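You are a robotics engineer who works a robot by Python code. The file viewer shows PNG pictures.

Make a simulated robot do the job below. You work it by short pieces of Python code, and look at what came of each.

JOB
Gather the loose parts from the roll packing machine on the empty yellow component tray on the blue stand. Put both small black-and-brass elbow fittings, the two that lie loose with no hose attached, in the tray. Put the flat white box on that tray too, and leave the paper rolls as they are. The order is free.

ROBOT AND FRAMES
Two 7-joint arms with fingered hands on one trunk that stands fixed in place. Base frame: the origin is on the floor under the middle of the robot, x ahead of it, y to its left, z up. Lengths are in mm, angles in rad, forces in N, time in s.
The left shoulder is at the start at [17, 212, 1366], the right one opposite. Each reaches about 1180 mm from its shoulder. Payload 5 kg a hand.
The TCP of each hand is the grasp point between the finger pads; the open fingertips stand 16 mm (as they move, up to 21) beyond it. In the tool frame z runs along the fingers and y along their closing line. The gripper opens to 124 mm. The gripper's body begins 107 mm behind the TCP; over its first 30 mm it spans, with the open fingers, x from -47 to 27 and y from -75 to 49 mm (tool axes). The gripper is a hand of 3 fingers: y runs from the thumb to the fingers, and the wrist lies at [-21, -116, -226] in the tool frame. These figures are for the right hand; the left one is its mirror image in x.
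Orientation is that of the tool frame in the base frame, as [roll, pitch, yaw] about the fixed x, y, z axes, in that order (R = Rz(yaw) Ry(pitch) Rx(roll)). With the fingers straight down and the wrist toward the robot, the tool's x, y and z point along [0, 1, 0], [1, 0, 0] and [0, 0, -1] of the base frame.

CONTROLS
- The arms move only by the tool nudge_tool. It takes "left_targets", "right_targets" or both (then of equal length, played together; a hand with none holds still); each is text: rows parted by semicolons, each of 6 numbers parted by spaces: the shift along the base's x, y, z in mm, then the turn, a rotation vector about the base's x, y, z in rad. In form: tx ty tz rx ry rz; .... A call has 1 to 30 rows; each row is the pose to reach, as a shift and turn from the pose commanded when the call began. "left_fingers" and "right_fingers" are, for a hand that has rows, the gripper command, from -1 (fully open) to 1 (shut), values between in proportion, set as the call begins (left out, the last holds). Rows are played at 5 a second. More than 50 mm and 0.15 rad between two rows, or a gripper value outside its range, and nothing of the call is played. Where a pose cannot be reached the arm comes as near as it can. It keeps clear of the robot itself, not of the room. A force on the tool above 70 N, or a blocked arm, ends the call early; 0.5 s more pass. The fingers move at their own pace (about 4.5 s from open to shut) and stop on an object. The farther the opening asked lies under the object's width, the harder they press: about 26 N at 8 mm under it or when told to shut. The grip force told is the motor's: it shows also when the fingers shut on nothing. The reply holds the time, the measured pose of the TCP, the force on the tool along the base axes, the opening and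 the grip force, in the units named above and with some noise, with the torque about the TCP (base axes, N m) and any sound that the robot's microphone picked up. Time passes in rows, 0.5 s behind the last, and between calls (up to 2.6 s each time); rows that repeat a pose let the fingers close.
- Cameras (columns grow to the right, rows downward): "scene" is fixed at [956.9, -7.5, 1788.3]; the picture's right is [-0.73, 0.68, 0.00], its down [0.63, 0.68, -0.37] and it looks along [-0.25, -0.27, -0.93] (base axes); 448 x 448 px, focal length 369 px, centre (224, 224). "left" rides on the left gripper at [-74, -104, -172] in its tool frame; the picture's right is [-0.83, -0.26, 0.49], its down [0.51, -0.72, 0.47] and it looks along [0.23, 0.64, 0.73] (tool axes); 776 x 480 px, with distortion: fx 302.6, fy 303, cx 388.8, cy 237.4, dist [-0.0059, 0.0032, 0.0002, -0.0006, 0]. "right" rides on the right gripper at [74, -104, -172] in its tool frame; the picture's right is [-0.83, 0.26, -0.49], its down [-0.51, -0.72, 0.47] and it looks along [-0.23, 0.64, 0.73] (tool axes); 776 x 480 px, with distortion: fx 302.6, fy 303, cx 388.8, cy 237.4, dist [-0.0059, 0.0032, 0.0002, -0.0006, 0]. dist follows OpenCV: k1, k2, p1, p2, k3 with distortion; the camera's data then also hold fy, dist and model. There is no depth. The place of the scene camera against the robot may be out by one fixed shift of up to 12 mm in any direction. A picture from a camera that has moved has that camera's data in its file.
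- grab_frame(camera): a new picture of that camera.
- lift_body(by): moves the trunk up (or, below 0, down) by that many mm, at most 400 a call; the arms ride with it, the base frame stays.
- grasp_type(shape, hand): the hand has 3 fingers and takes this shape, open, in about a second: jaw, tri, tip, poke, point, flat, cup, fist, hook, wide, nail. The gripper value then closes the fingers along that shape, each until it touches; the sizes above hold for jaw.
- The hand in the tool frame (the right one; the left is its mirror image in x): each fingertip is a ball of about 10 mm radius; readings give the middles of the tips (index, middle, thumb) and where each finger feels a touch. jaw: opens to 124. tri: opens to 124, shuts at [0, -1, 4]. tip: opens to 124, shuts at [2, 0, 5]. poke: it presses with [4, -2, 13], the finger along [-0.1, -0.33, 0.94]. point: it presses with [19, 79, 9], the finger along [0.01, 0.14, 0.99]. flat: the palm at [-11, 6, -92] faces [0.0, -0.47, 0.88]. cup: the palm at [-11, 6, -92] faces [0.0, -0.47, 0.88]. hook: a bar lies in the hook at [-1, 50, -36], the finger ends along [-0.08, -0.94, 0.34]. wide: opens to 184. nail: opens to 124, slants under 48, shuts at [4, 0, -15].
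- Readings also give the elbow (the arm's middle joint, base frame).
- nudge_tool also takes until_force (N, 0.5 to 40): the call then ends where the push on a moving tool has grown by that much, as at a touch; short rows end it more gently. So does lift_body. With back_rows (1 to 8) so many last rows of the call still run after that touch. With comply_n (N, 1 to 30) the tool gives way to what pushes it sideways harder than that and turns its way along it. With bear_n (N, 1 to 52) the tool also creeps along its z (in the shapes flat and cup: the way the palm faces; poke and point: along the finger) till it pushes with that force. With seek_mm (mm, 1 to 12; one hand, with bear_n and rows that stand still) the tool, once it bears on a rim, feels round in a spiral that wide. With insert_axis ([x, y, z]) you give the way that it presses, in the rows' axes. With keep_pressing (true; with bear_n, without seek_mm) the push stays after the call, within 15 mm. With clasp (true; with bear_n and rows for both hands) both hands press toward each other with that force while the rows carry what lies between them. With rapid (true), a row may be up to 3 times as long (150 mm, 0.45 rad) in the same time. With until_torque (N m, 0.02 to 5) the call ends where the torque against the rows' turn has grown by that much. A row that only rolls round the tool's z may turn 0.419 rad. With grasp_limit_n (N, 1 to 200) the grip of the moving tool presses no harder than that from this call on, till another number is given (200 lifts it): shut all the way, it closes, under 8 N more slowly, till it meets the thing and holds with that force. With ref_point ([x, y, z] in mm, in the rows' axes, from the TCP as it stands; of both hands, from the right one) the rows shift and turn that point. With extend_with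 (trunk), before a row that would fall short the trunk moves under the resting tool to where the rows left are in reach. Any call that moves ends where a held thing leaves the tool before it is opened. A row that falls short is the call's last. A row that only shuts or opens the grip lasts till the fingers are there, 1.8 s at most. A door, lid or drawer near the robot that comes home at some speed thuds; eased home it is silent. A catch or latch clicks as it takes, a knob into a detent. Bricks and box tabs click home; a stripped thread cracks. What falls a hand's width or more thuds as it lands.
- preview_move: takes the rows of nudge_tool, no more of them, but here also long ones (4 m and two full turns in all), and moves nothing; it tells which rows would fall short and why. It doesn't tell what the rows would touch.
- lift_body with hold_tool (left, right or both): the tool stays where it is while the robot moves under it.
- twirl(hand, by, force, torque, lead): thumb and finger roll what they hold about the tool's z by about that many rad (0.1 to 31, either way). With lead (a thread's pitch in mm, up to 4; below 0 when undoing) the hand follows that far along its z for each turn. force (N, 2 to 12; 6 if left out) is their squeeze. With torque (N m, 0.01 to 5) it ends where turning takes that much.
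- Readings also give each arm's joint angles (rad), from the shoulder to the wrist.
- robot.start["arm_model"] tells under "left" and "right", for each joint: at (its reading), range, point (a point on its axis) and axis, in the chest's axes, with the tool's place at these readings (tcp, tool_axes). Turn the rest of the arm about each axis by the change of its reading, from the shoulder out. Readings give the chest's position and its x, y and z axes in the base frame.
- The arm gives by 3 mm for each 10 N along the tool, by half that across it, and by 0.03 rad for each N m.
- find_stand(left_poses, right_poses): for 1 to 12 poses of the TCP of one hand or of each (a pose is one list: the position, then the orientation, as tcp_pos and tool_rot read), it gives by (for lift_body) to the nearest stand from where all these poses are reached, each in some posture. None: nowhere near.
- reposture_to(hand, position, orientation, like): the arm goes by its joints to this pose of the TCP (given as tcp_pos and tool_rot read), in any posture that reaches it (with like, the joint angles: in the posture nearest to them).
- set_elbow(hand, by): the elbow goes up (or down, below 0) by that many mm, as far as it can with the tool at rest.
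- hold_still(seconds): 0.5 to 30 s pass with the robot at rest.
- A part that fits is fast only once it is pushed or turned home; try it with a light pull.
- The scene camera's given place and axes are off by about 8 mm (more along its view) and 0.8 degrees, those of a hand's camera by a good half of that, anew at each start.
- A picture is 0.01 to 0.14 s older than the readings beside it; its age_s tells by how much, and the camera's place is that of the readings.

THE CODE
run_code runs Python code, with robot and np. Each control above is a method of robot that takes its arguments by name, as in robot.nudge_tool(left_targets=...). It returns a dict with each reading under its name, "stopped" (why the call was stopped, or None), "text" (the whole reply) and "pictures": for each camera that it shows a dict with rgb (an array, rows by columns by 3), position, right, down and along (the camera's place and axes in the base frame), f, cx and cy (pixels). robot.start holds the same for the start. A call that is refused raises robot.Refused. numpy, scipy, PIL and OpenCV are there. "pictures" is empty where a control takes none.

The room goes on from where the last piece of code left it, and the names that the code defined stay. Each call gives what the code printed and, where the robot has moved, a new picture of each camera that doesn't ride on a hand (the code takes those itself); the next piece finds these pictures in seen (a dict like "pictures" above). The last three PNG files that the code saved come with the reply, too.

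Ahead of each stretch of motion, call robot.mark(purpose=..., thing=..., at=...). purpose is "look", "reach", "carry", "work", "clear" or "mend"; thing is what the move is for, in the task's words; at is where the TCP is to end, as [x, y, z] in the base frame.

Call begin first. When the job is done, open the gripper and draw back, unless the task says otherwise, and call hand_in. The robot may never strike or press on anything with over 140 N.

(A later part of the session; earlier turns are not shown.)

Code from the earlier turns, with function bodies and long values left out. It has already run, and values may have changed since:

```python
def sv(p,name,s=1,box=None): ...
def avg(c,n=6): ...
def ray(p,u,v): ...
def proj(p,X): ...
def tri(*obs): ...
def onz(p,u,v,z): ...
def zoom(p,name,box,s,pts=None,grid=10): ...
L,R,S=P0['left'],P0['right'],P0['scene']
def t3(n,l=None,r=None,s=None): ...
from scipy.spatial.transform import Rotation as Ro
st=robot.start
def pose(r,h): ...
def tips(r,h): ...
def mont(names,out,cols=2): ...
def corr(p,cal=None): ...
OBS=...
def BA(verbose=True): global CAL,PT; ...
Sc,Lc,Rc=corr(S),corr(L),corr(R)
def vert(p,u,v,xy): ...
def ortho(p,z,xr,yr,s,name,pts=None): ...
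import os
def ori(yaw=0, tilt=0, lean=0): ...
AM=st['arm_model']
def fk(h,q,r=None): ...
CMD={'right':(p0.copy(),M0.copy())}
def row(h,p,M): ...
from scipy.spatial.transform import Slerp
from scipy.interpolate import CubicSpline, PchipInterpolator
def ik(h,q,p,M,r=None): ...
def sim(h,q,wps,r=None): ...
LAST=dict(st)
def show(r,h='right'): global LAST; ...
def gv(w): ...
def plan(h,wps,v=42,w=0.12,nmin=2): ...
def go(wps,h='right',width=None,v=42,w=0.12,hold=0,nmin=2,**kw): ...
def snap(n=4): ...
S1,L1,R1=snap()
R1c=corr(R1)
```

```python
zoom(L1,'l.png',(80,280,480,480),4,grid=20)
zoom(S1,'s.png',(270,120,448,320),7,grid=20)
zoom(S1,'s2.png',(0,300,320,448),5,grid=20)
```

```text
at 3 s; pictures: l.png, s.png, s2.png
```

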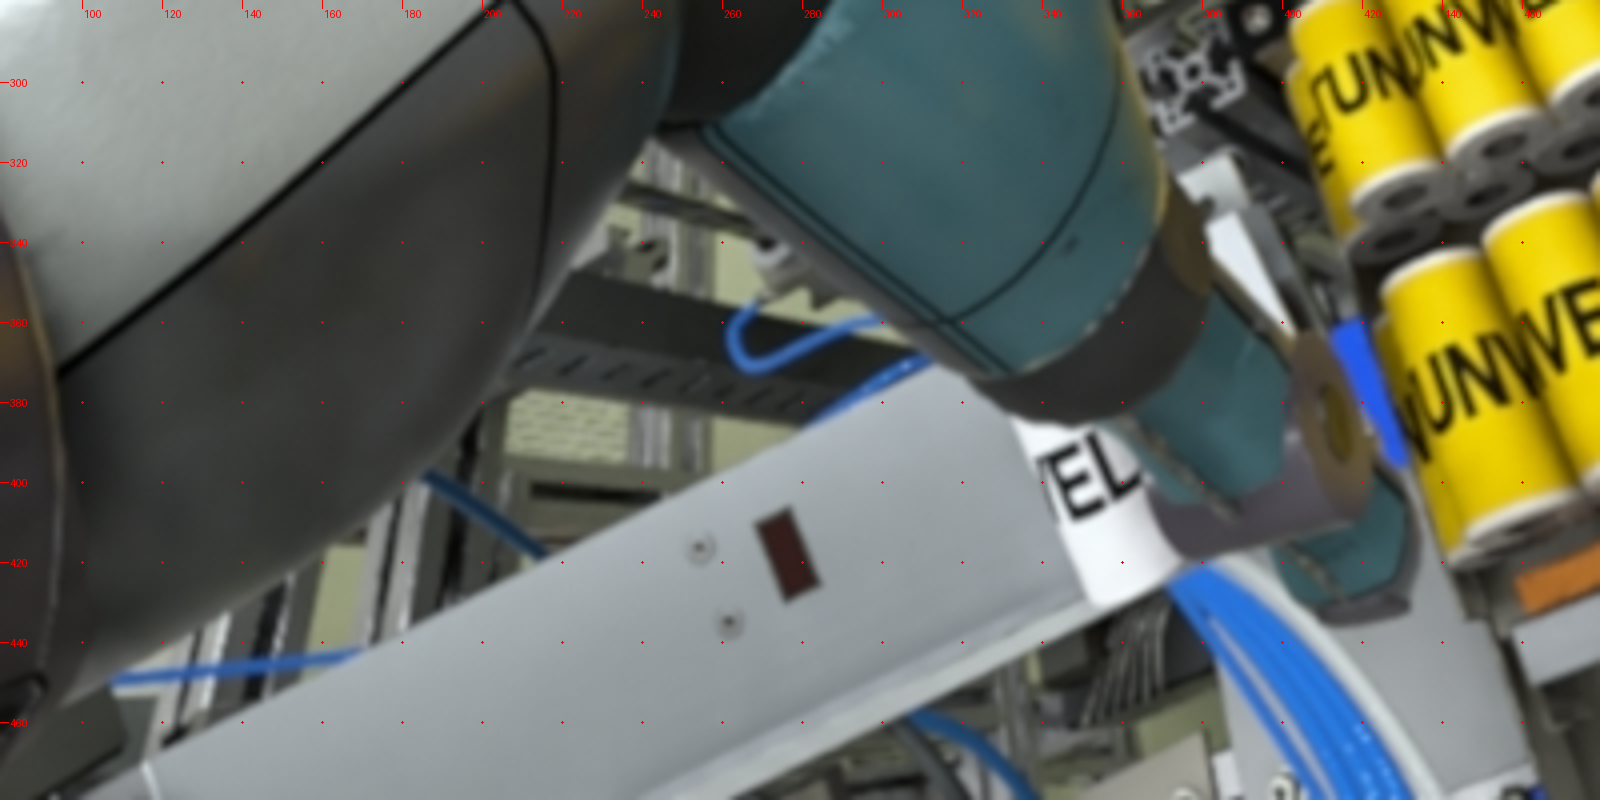

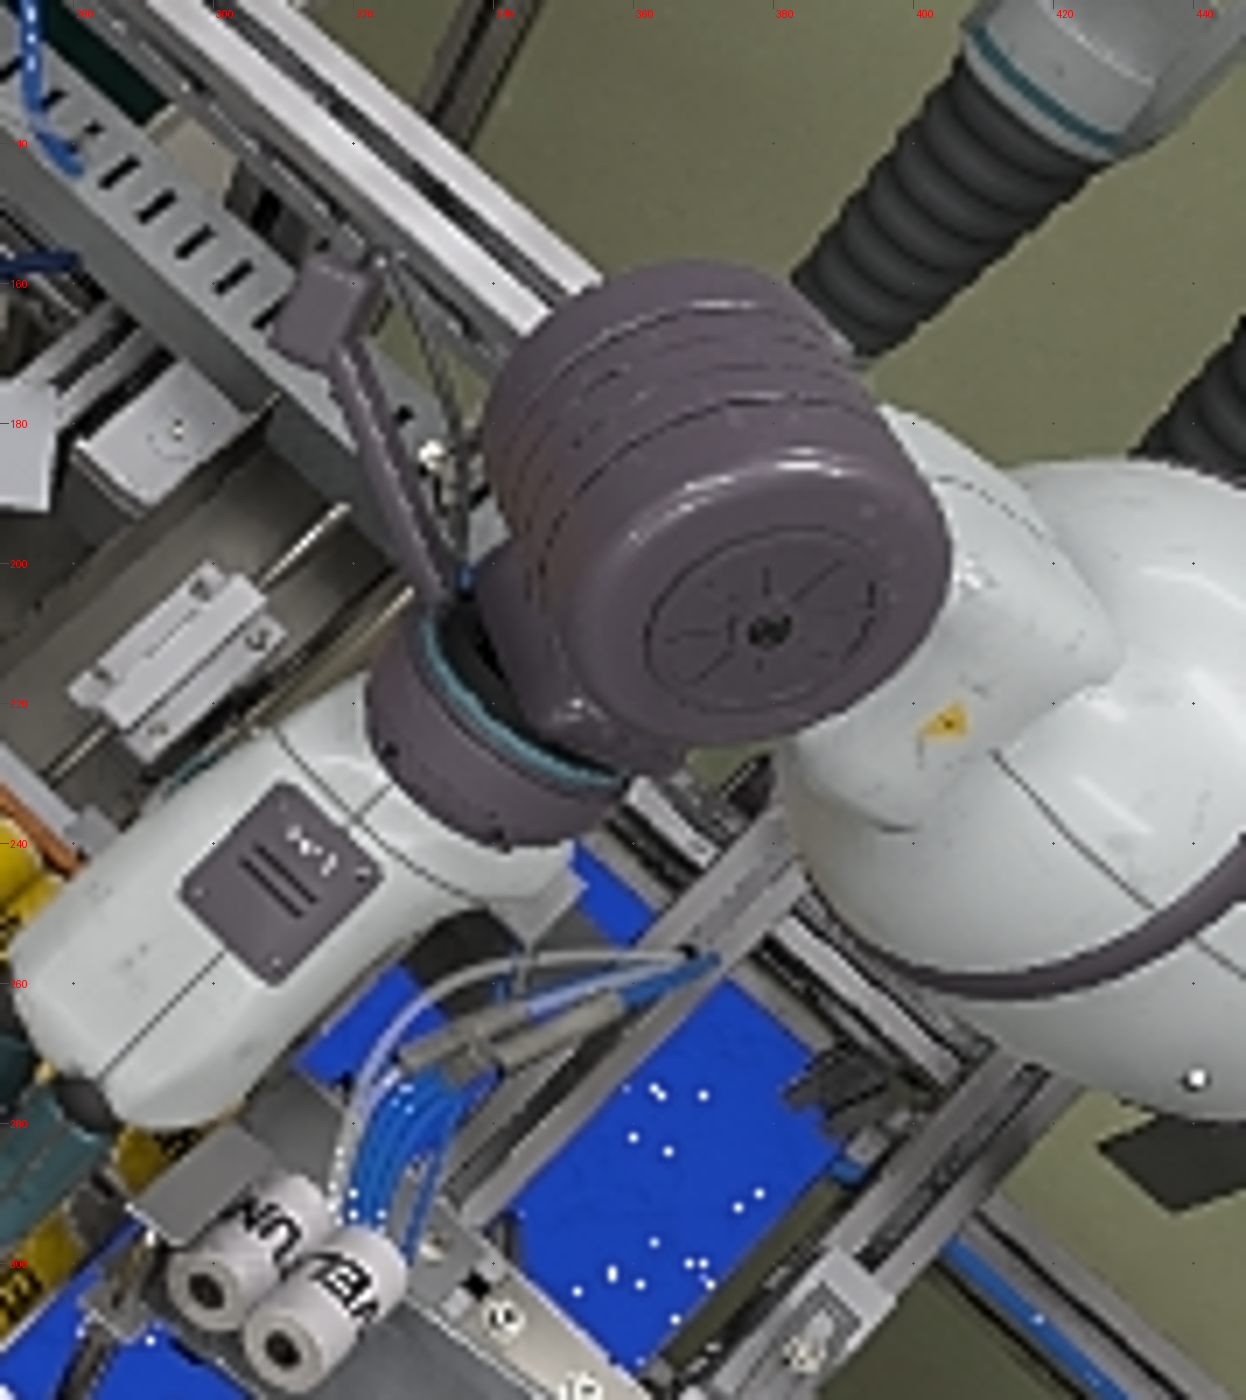

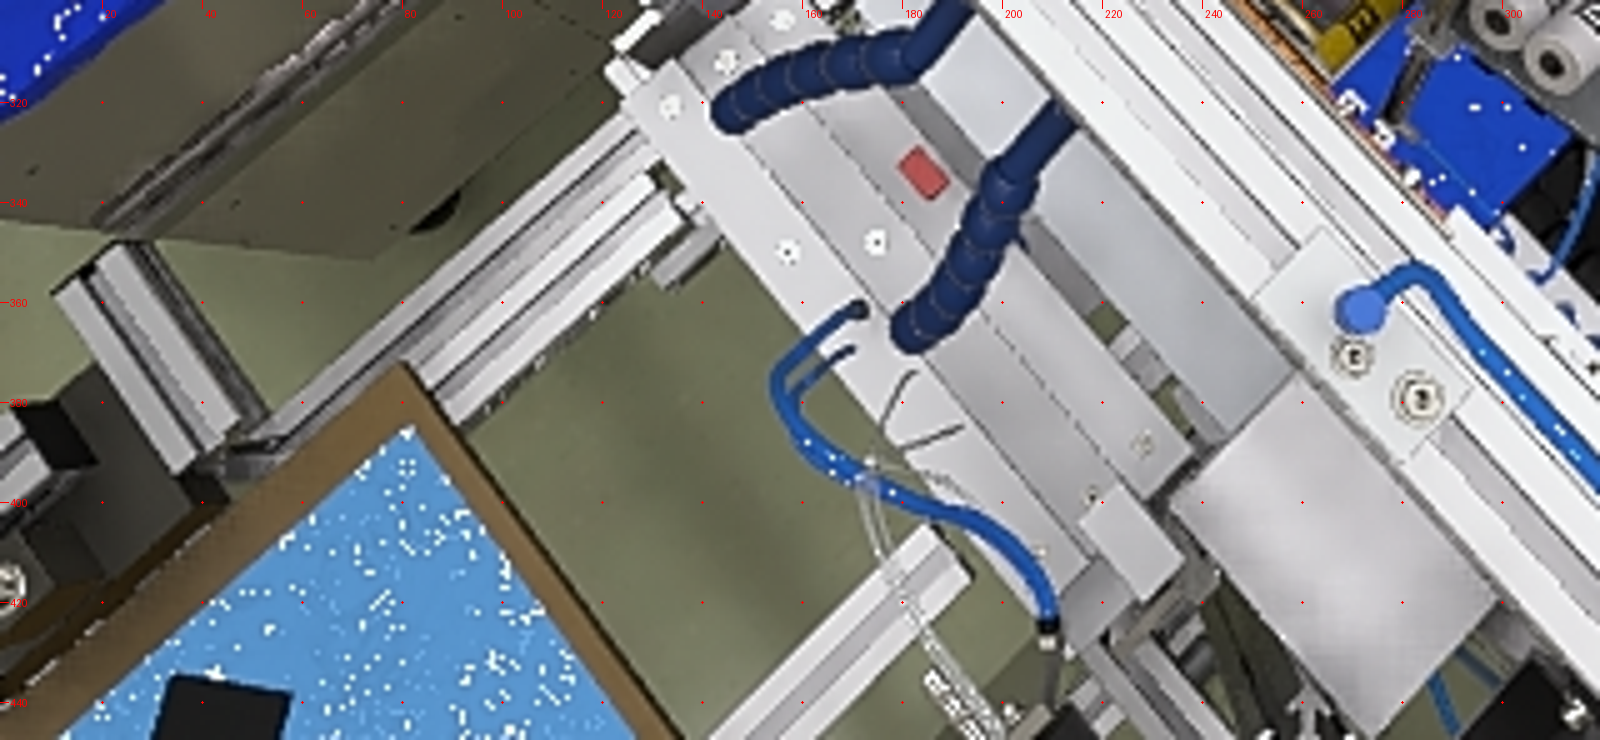

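```python
OBS['screw'].append((R1,134.6,208.8));OBS['pnr'].append((R1,140.3,228));OBS['Ablue'].append((R1,196,149));OBS['Abrass'].append((R1,166,148.5))
OBS['Bblue'].append((R1,106.3,209.7));OBS['post'].append((R1,182.5,65.5));OBS['beam_f'].append((R1,284.3,131.5));OBS['beam_n'].append((R1,272.5,144))
OBS['w1']=[(R1,95,264),(S,253.3,189.5)];OBS['w2']=[(R1,94.5,318),(S,255.8,172)];OBS['wscrew']=[(R1,72,271),(S,259,187)]
print(R1['position'],R1['age_s'])
R1['rgb'].shape
BA()
```

```text
[ 482.7 -440.4 1247.8] 0.053
cost 16.58342271028114 {'scene': array([ 3.4667,  4.1873, -7.6883, -0.01  ,  0.0031,  0.0041]), 'left': array([-0.1452, -1.0172, -5.7701,  0.0015,  0.0021, -0.0013]), 'right': array([ 0.149 , -1.2549,  2.2644,  0.0001, -0.0023,  0.0021])}
screw [ 650.9 -266.2  871.7] [[-0.4, 0.2], [0.2, -0.5], [0.0, -0.6], [0.2, 0.6]]
pfr [ 782.4 -282.8  866.2] [[0.1, -0.1], [-0.0, -0.3]]
pnr [ 636.  -282.5  866.5] [[0.1, -0.1], [-0.5, 0.1], [-0.6, 0.4]]
Ablue [ 763.5 -259.7  876.2] [[-0.2, 0.1], [0.5, -0.6], [0.3, -0.1], [0.2, 0.6]]
Abrass [ 739.1 -236.5  875.7] [[0.0, -0.8], [-0.9, -0.1], [-0.4, 0.1], [-0.3, 1.2]]
Bblue [ 633.8 -250.3  875.9] [[0.4, 0.3], [1.4, -1.1], [0.5, 1.1], [-0.1, 0.3]]
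Bbrass [ 657.1 -224.6  878.3] [[0.1, -0.1], [0.1, 0.1]]
post [ 809.8 -206.8  946.6] [[-0.2, -0.4], [-0.3, -0.1], [-1.6, 0.5]]
t_fl [ 777.  -447.7  823. ] [[-0.2, 0.0], [-0.1, -0.0]]
t_nl [ 606.5 -446.3  825.2] [[0.1, -0.0], [0.1, 0.0]]
t_fr [ 775.2 -677.5  852.8] [[-0.0, 0.0], [-0.0, -0.0]]
t_nr [ 604.3 -675.8  851.7] [[0.2, -0.0], [0.1, 0.0]]
d_fl [ 774.  -504.6  831.9] [[0.6, -0.1], [0.2, 0.1]]
d_nl [ 608.3 -504.   832. ] [[0.1, -0.0], [0.0, 0.0]]
d_fr [ 773.6 -619.1  844.5] [[0.4, -0.0], [0.1, 0.1]]
d_nr [ 607.4 -617.6  846.2] [[-0.1, 0.0], [-0.0, -0.0]]
beam_f [ 819.7 -342.7  937.1] [[0.2, -0.1], [0.2, -0.5], [-0.2, 0.2], [-1.1, 0.6]]
beam_n [ 789.8 -343.1  937. ] [[-0.1, 0.2], [0.8, 0.1], [0.3, -0.1], [-0.1, -0.4]]
bolt1 [ 894.2 -670.4  817.6] [[-1.1, 0.1], [-0.2, -0.1]]
w1 [ 583.  -279.7  866.7] [[0.1, -0.0], [0.1, -0.0]]
w2 [ 539.9 -315.1  866.7] [[-0.3, 0.1], [-0.4, 0.0]]
wscrew [ 567.7 -272.8  871.4] [[0.2, -0.0], [0.2, -0.0]]
[[-0.2, -0.9], [0.3, 0.2], [5.8, -7.1], [0.2, 0.4], [-0.2, 1.6], [-0.8, -2.9], [0.1, 0.2], [0.1, -0.2], [-1.1, -0.8], [0.7, -0.6]]
at 3 s; pictures: none, as the robot has not moved
```

```python
r=go([([632,-330,1010],ori()),([649,-258,945],ori()),([650,-252,912],ori())])
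S2,L2,R2=snap()
sv(R2,'r.png',2);zoom(corr(L2),'l.png',(556,200,776,480),4,tips(r,'right'))
print(tips(r,'right'))
```

```text
stopped: None
time_s: 5.3
right_tcp_pos: [650.7, -251.4, 911.3]
right_tool_rot: [-3.141, 0.0, 1.571]
right_ft_force: [-0.2, -1.0, -0.8]
right_ft_torque: [0.01, 0.06, 0.0]
right_gripper_width: 45.3
right_finger_force: 0.0
right_shape: tip
right_fingertips: [[1.1, 32.2, 4.6], [-13.1, -4.1, -56.5], [0.6, -34.4, 4.0]]
right_joint angles: [-1.101, 2.33, 0.634, 1.969, 0.553, -0.735, 1.775]
right_elbow: [353.0, -542.8, 1439.9]
right joints allow a turn about the tool's z of: [1.047, -2.094]
trunk travel left (down, up): [-549.0, 15.0]
chest position: [-2.9, -0.0, 1371.1]
chest axes: [[0.9842, 0.0001, -0.177], [-0.0001, 1.0, 0.0], [0.177, 0.0, 0.9842]]
[[ 682.89704343 -250.2934423   906.68091736]
 [ 646.63615385 -264.50082797  967.80241996]
 [ 616.29751394 -250.80700685  907.32038798]]
at 5 s; pictures: scene, r.png, l.png
```

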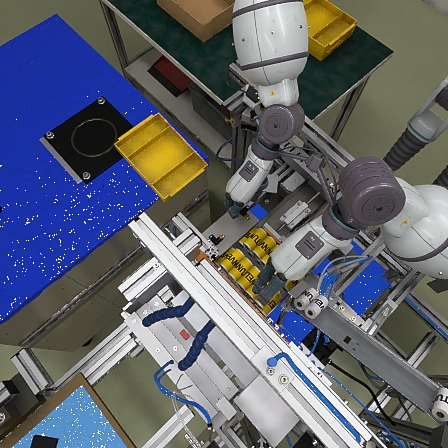

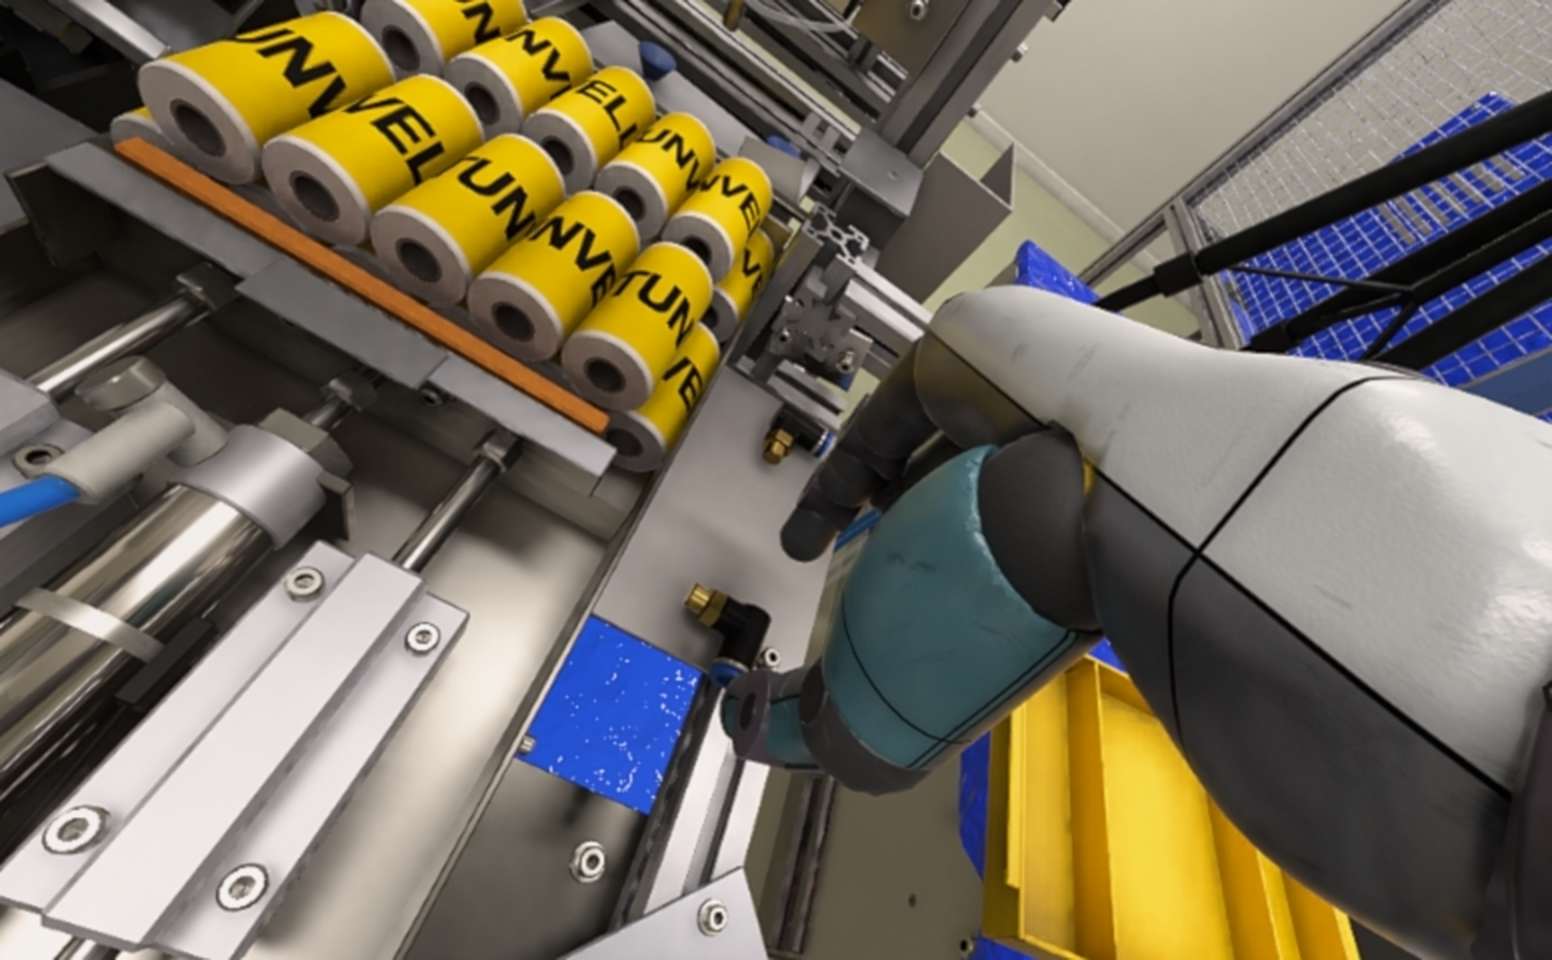

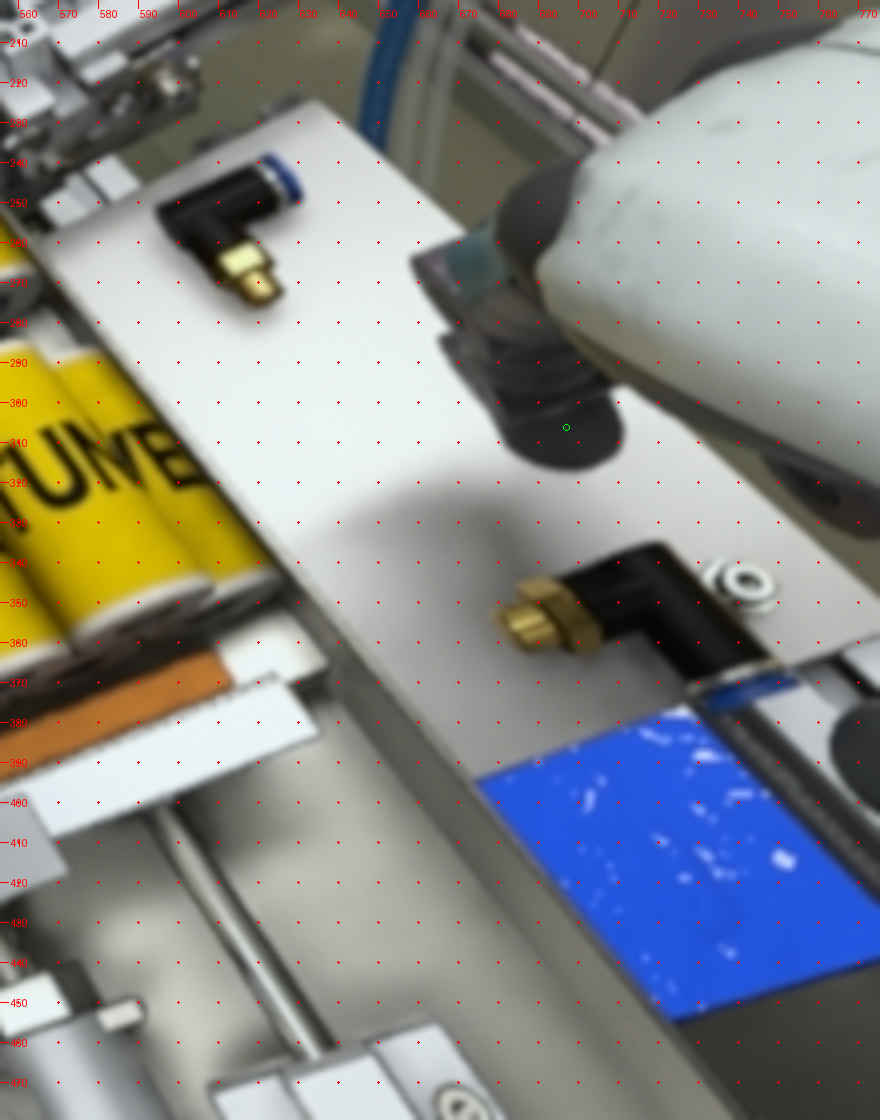

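```python
R2c=corr(R2)
ortho(R2c,875,(610,690),(-285,-205),6,'a.png');ortho(corr(L2),875,(610,690),(-285,-205),6,'b.png')
ortho(R2c,875,(720,800),(-285,-205),6,'c.png');ortho(corr(L2),875,(720,800),(-285,-205),6,'d.png')
mont(['a.png','b.png','c.png','d.png'],'m.png',2)
for n in 'abcd': os.remove(n+'.png')
zoom(R2c,'r.png',(320,90,480,400),5,[PT[k] for k in ['screw','Ablue','Abrass','Bblue','Bbrass','post']]+list(tips(r,'right')))
zoom(corr(S2),'s.png',(210,130,310,230),10,tips(r,'right'))
```

```text
at 5 s; pictures: m.png, r.png, s.png
```

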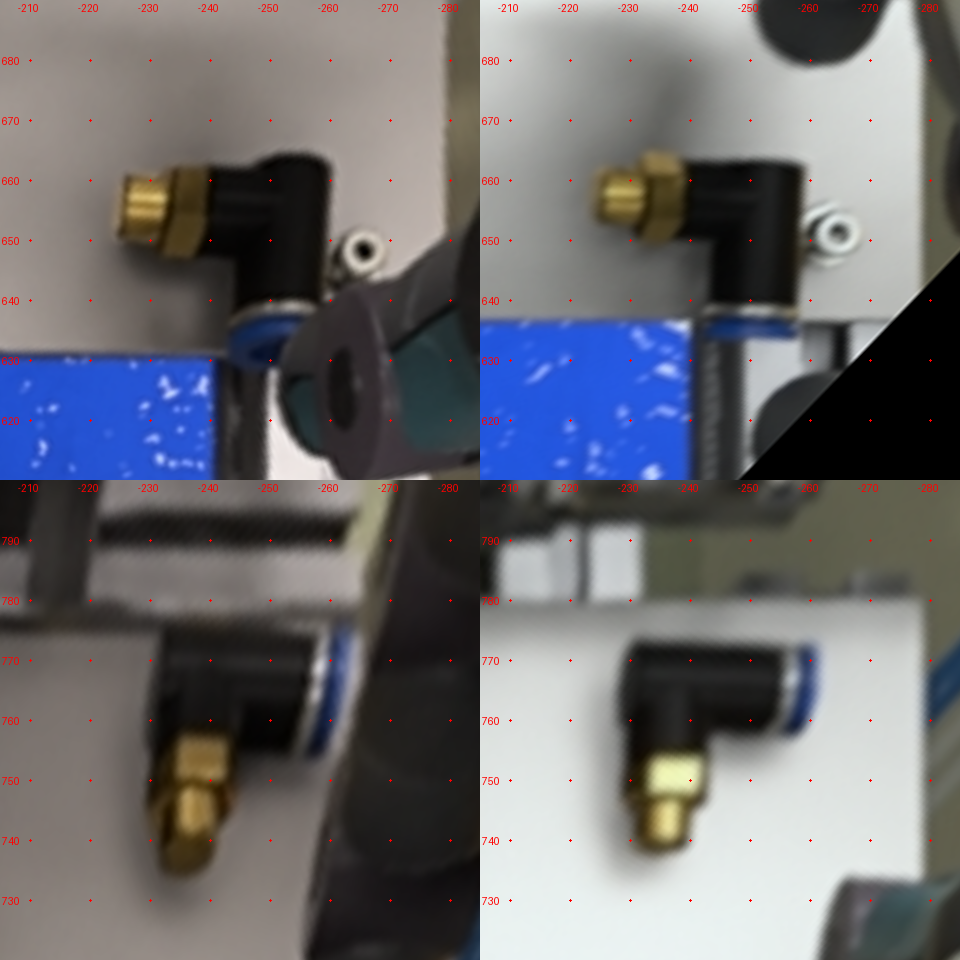

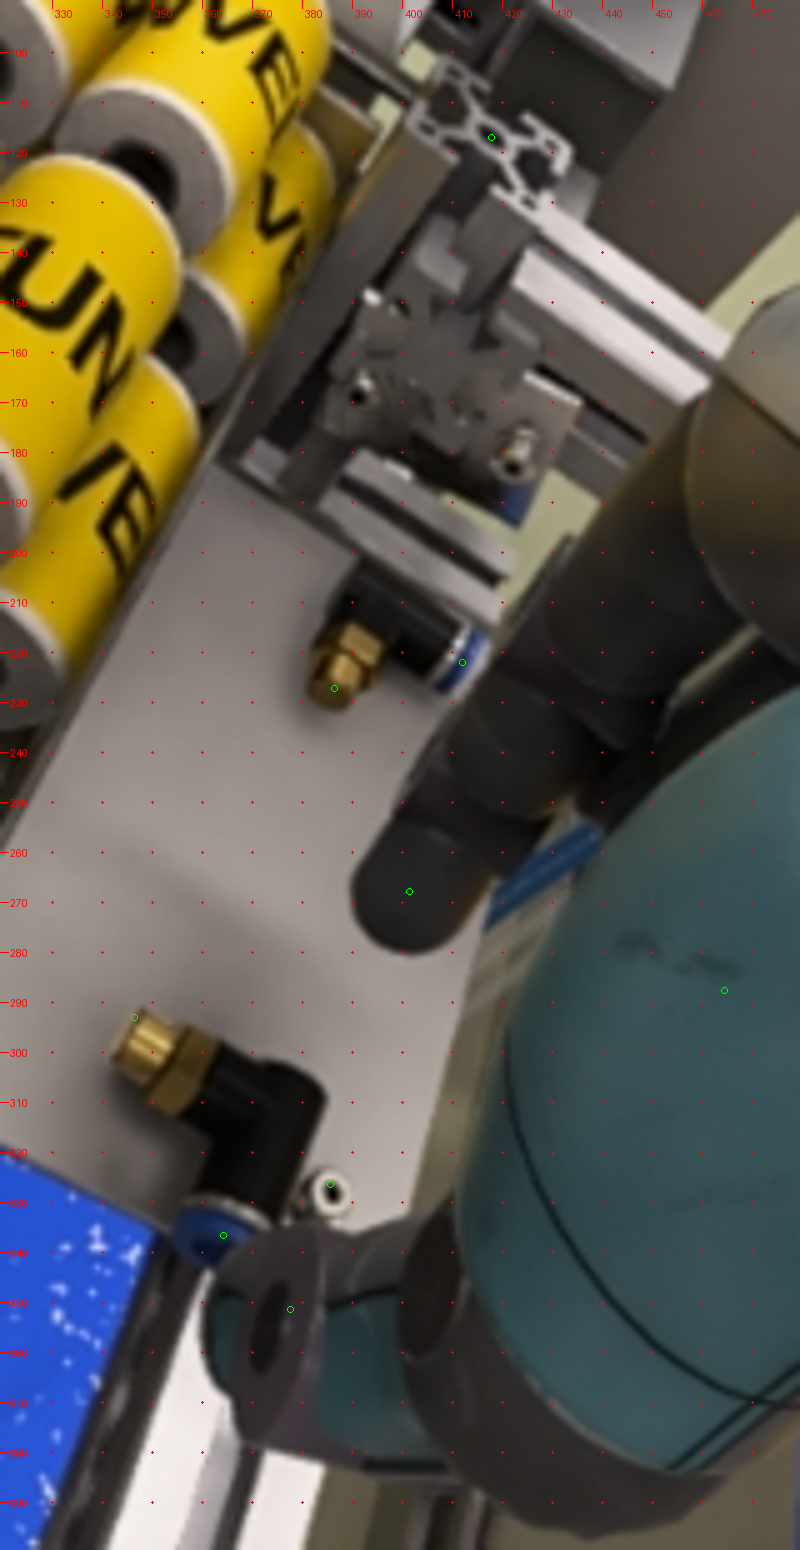

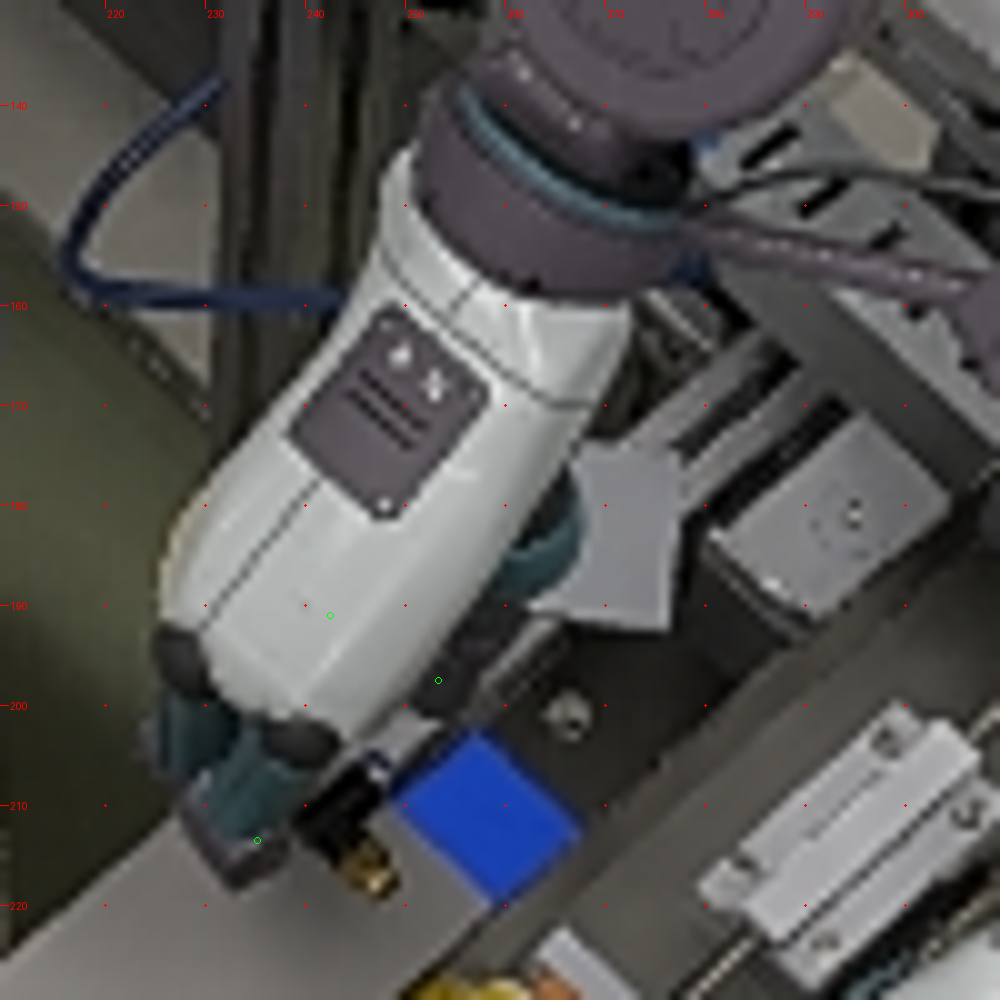

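```python
rows=[([648.8,-252.3,903],ori()),([648,-252.5,894],ori()),([648,-252.5,889],ori()),([648,-252.5,885.5],ori()),([648,-252.5,883],ori()),([648,-252.5,881.5],ori()),([648,-252.5,880.3],ori())]
r=robot.nudge_tool(right_targets=';'.join(row('right',*x) for x in rows),until_force=3);show(r)
CMD['right']=pose(r,'right') if r['stopped'] else (np.array(rows[-1][0],float),rows[-1][1])
S3,L3,R3=snap()
zoom(corr(R3),'r.png',(320,200,480,400),5,tips(r,'right'));zoom(corr(L3),'l.png',(616,260,776,440),5,tips(r,'right'))
print(tips(r,'right'))
```

```text
stopped: stopped in row 7 (right hand): the force on the tool changed by as much as was asked; the commanded pose now lies on the row's line, as far along as the tool got
time_s: 7.6
right_tcp_pos: [647.2, -252.9, 883.3]
right_tool_rot: [3.14, 0.0, 1.571]
right_ft_force: [0.0, 0.6, 1.2]
right_ft_torque: [0.01, 0.0, 0.01]
right_gripper_width: 45.9
right_finger_force: 0.0
right_shape: tip
right_fingertips: [[1.1, 32.2, 4.6], [-13.1, -4.1, -56.5], [0.6, -34.4, 4.0]]
right_touch: [[4.0, 34.9, 15.8], -, -]
right_joint angles: [-1.159, 2.339, 0.639, 1.943, 0.489, -0.731, 1.822]
right_elbow: [360.8, -541.5, 1417.6]
right joints allow a turn about the tool's z of: [0.698, -1.92]
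trunk travel left (down, up): [-549.0, 14.0]
chest position: [-3.3, -0.3, 1370.0]
chest axes: [[0.984, 0.0, -0.1783], [0.0, 1.0, 0.0001], [0.1783, -0.0001, 0.984]]
stopped in row 7 (right hand): the force on the tool changed by as much as was asked; the commanded pose now lies on the row's line, as far along as the tool got
[[ 679.40706066 -251.79344026  878.75128926]
 [ 643.01268852 -266.00085311  939.79339847]
 [ 612.80629275 -252.30700506  879.24521781]]
at 8 s; pictures: scene, r.png, l.png
```

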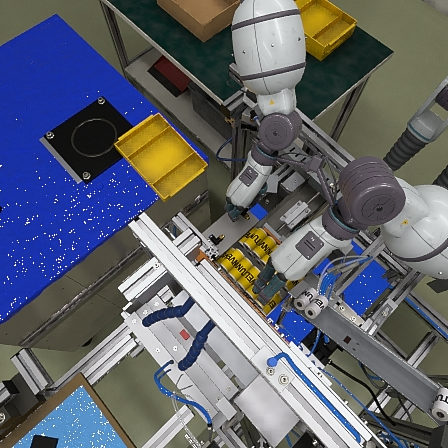

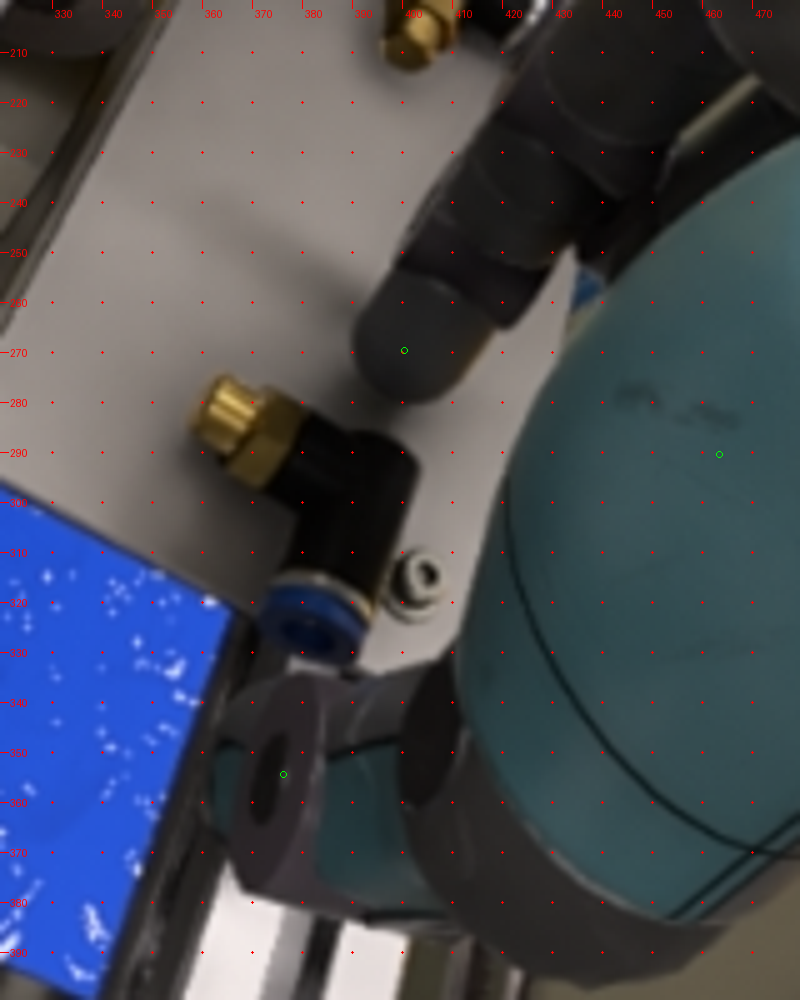

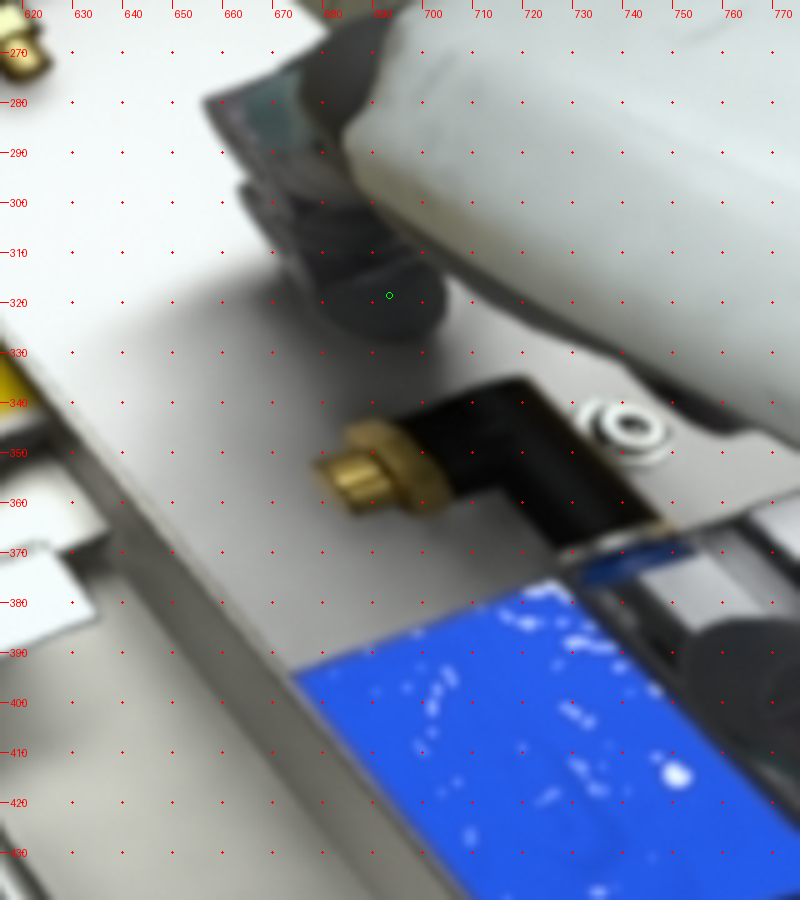

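```python
tgt=CMD['right'][0]+[1,0,0.2]
r=robot.nudge_tool(right_targets=';'.join([row('right',tgt,CMD['right'][1])]*6),right_fingers=1,grasp_limit_n=8);show(r)
CMD['right']=(tgt,CMD['right'][1])
S3,L3,R3=snap()
zoom(corr(R3),'r.png',(320,200,480,400),5,tips(r,'right'));zoom(corr(L3),'l.png',(616,260,776,440),5,tips(r,'right'))
print(tips(r,'right'))
```

```text
stopped: None
time_s: 9.3
right_tcp_pos: [647.9, -253.6, 884.1]
right_tool_rot: [-3.141, 0.0, 1.571]
right_ft_force: [0.1, 0.5, -0.3]
right_mean force: [0.14, 0.08, 0.56]
right_ft_torque: [0.01, 0.0, 0.0]
right_gripper_width: 26.9
right_finger_force: 8.0
right_shape: tip
right_fingertips: [[1.9, 22.9, 5.2], [-12.6, -4.1, -61.0], [-0.1, -21.6, 2.8]]
right_touch: [[2.1, 15.2, 5.8], -, [-0.7, -14.1, 3.7]]
right_joint angles: [-1.157, 2.339, 0.637, 1.941, 0.49, -0.73, 1.82]
right_elbow: [360.8, -541.5, 1417.6]
right joints allow a turn about the tool's z of: [0.698, -1.92]
trunk travel left (down, up): [-549.0, 14.0]
chest position: [-3.2, -0.2, 1370.0]
chest axes: [[0.984, 0.0, -0.1783], [0.0, 1.0, 0.0], [0.1783, 0.0, 0.984]]
[[ 670.79652673 -251.69533655  878.88642915]
 [ 643.83871895 -266.20082744  945.10241917]
 [ 626.29836518 -253.70439968  881.31280181]]
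at 9 s; pictures: scene, r.png, l.png
```

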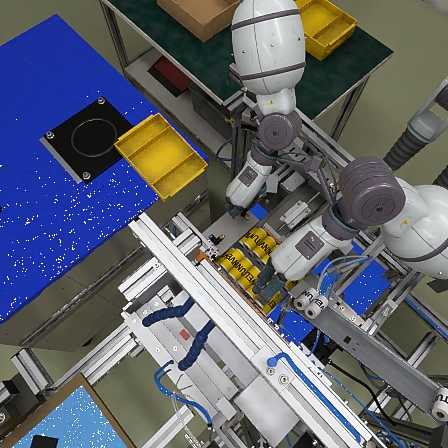

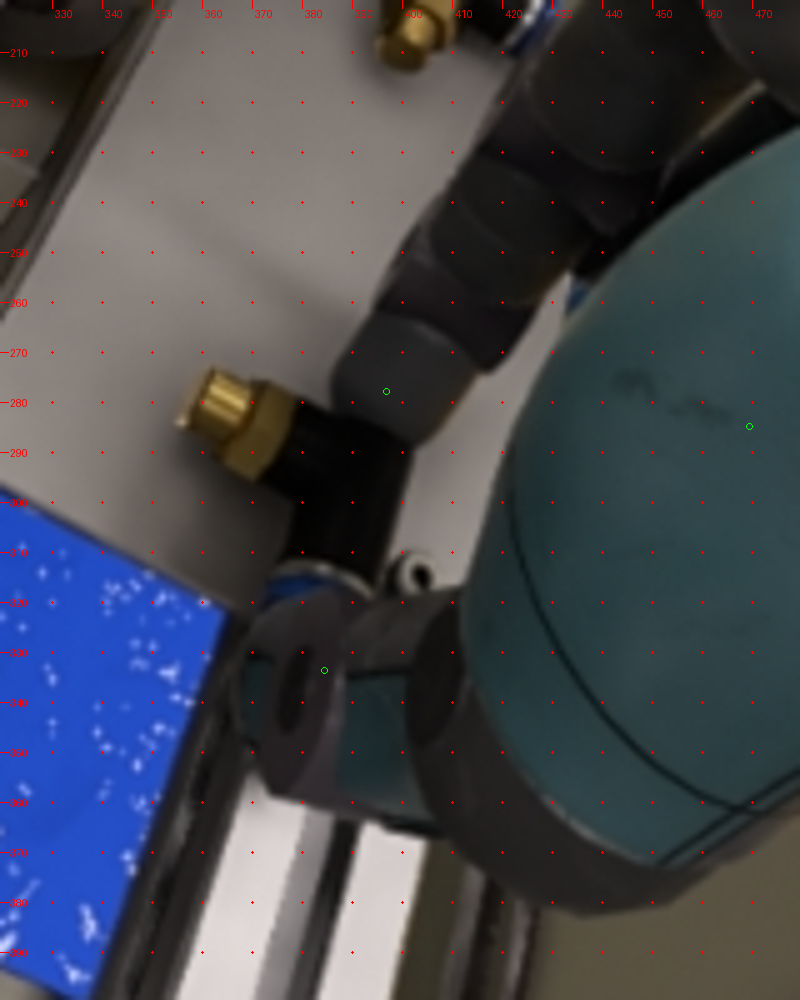

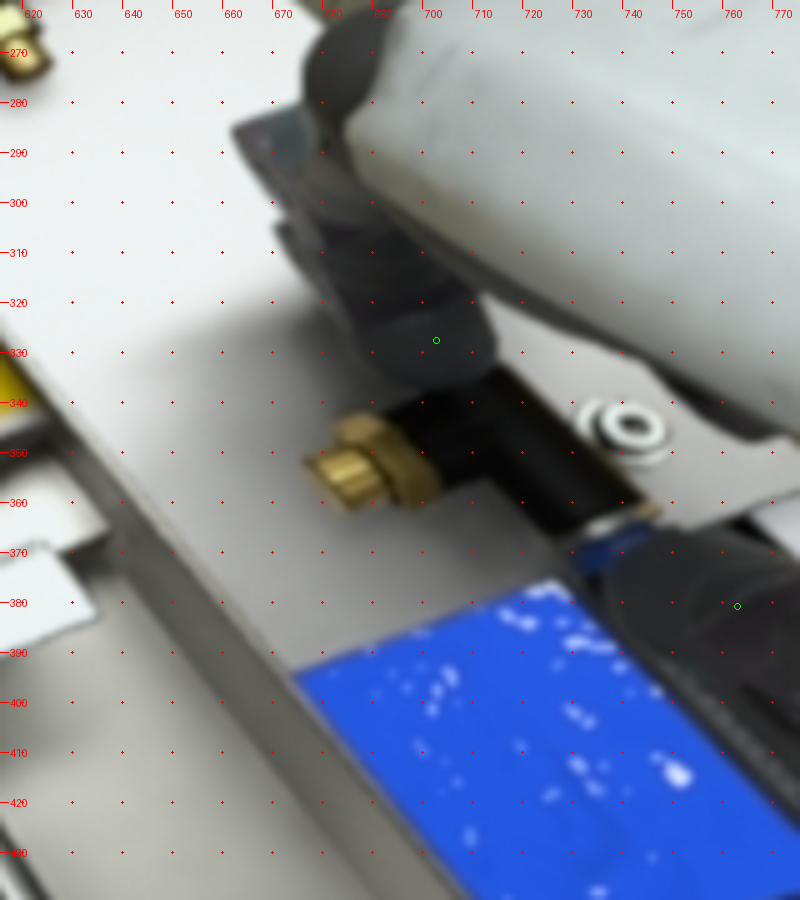

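```python
rB=r
robot.mark(purpose='carry',thing='nearer black-and-brass elbow fitting',at=[722,-486,819])
r=go([([648,-253,900],ori()),([650,-257,920],ori())],v=11)
S4,L4,R4=snap()
zoom(corr(R4),'r.png',(320,200,480,400),5,tips(r,'right'));zoom(corr(L4),'l.png',(616,200,776,400),5,tips(r,'right'))
zoom(corr(S3),'s.png',(210,170,280,240),12,tips(rB,'right'))
```

```text
stopped: None
time_s: 10.8
right_tcp_pos: [651.4, -256.4, 919.9]
right_tool_rot: [-3.141, 0.0, 1.571]
right_ft_force: [0.0, 0.3, -0.2]
right_ft_torque: [0.01, 0.0, -0.02]
right_gripper_width: 26.7
right_finger_force: 8.4
right_shape: tip
right_fingertips: [[1.9, 22.9, 5.2], [-13.2, -3.5, -70.7], [-0.1, -21.6, 2.8]]
right_touch: [[1.9, 15.9, 4.8], -, [-0.5, -12.8, 4.0]]
right_joint angles: [-1.073, 2.325, 0.616, 1.976, 0.564, -0.724, 1.77]
right_elbow: [348.7, -545.8, 1447.7]
right joints allow a turn about the tool's z of: [1.047, -2.094]
trunk travel left (down, up): [-549.0, 14.0]
chest position: [-3.2, -0.2, 1370.1]
chest axes: [[0.984, 0.0, -0.1782], [0.0, 1.0, 0.0], [0.1782, 0.0, 0.984]]
at 11 s; pictures: scene, r.png, l.png, s.png
```

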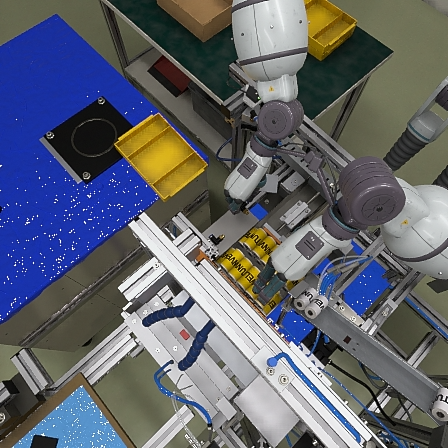

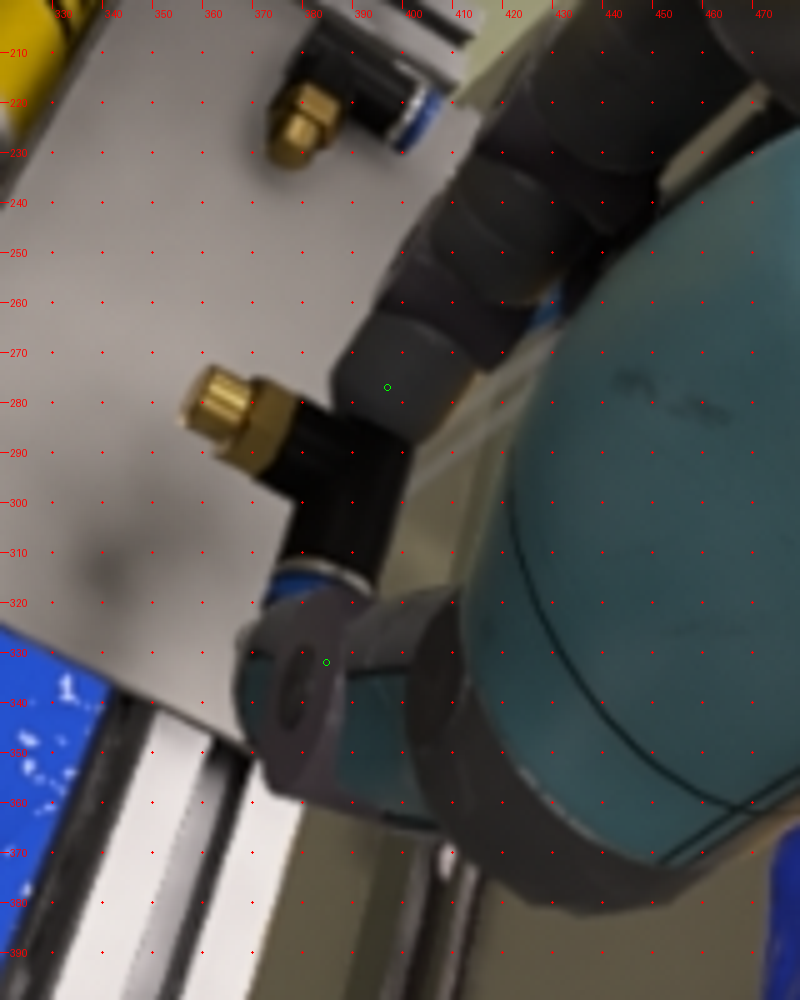

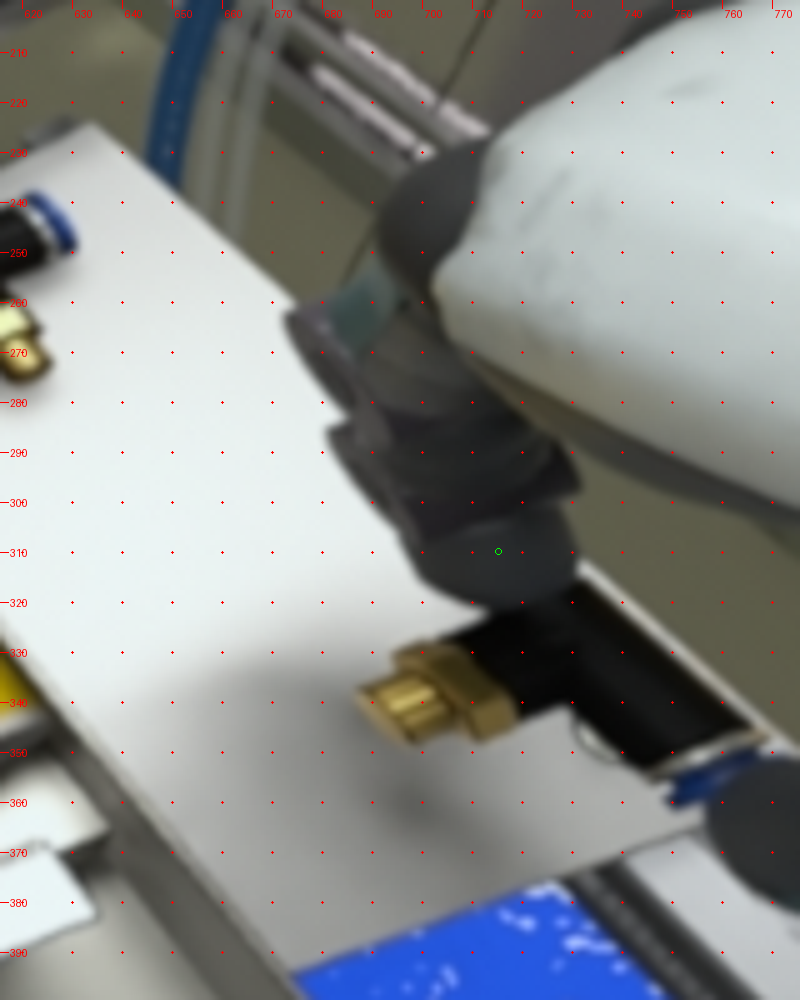

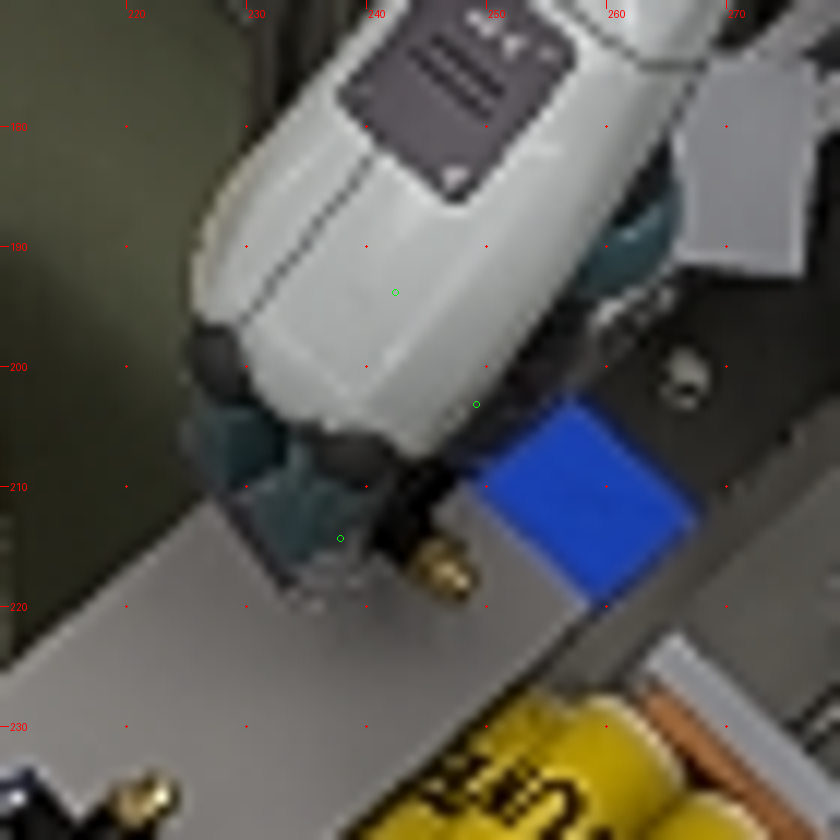

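```python
r=go([([680,-350,925],ori(0,0,-3)),([716,-465,880],ori(0,0,-7)),([722,-484,850],ori(0,0,-7))],v=32)
S5,L5,R5=snap()
sv(R5,'r.png',2)
zoom(corr(R5),'r2.png',(260,120,540,480),4,[PT[k] for k in ['t_fl','t_nl','d_fl','d_nl']]+[[722,-489,802]],grid=20)
```

```text
stopped: None
time_s: 13.6
right_tcp_pos: [722.2, -483.0, 849.6]
right_tool_rot: [-3.138, 0.125, 1.573]
right_ft_force: [-0.3, -0.6, 0.0]
right_ft_torque: [0.0, 0.01, 0.04]
right_gripper_width: 26.7
right_finger_force: 8.2
right_shape: tip
right_fingertips: [[1.9, 22.9, 5.2], [-13.2, -3.5, -70.7], [0.5, -21.7, 3.1]]
right_touch: [[2.3, 15.8, 4.1], -, [1.1, -13.4, 3.1]]
right_joint angles: [-1.141, 2.265, 0.468, 1.548, 0.599, -0.375, 1.532]
right_elbow: [333.9, -568.8, 1411.2]
right joints allow a turn about the tool's z of: [1.047, -1.047]
trunk travel left (down, up): [-549.0, 14.0]
chest position: [-2.9, -0.0, 1369.6]
chest axes: [[0.9836, 0.0, -0.1802], [0.0, 1.0, -0.0001], [0.1802, 0.0001, 0.9836]]
at 14 s; pictures: scene, r.png, r2.png
```

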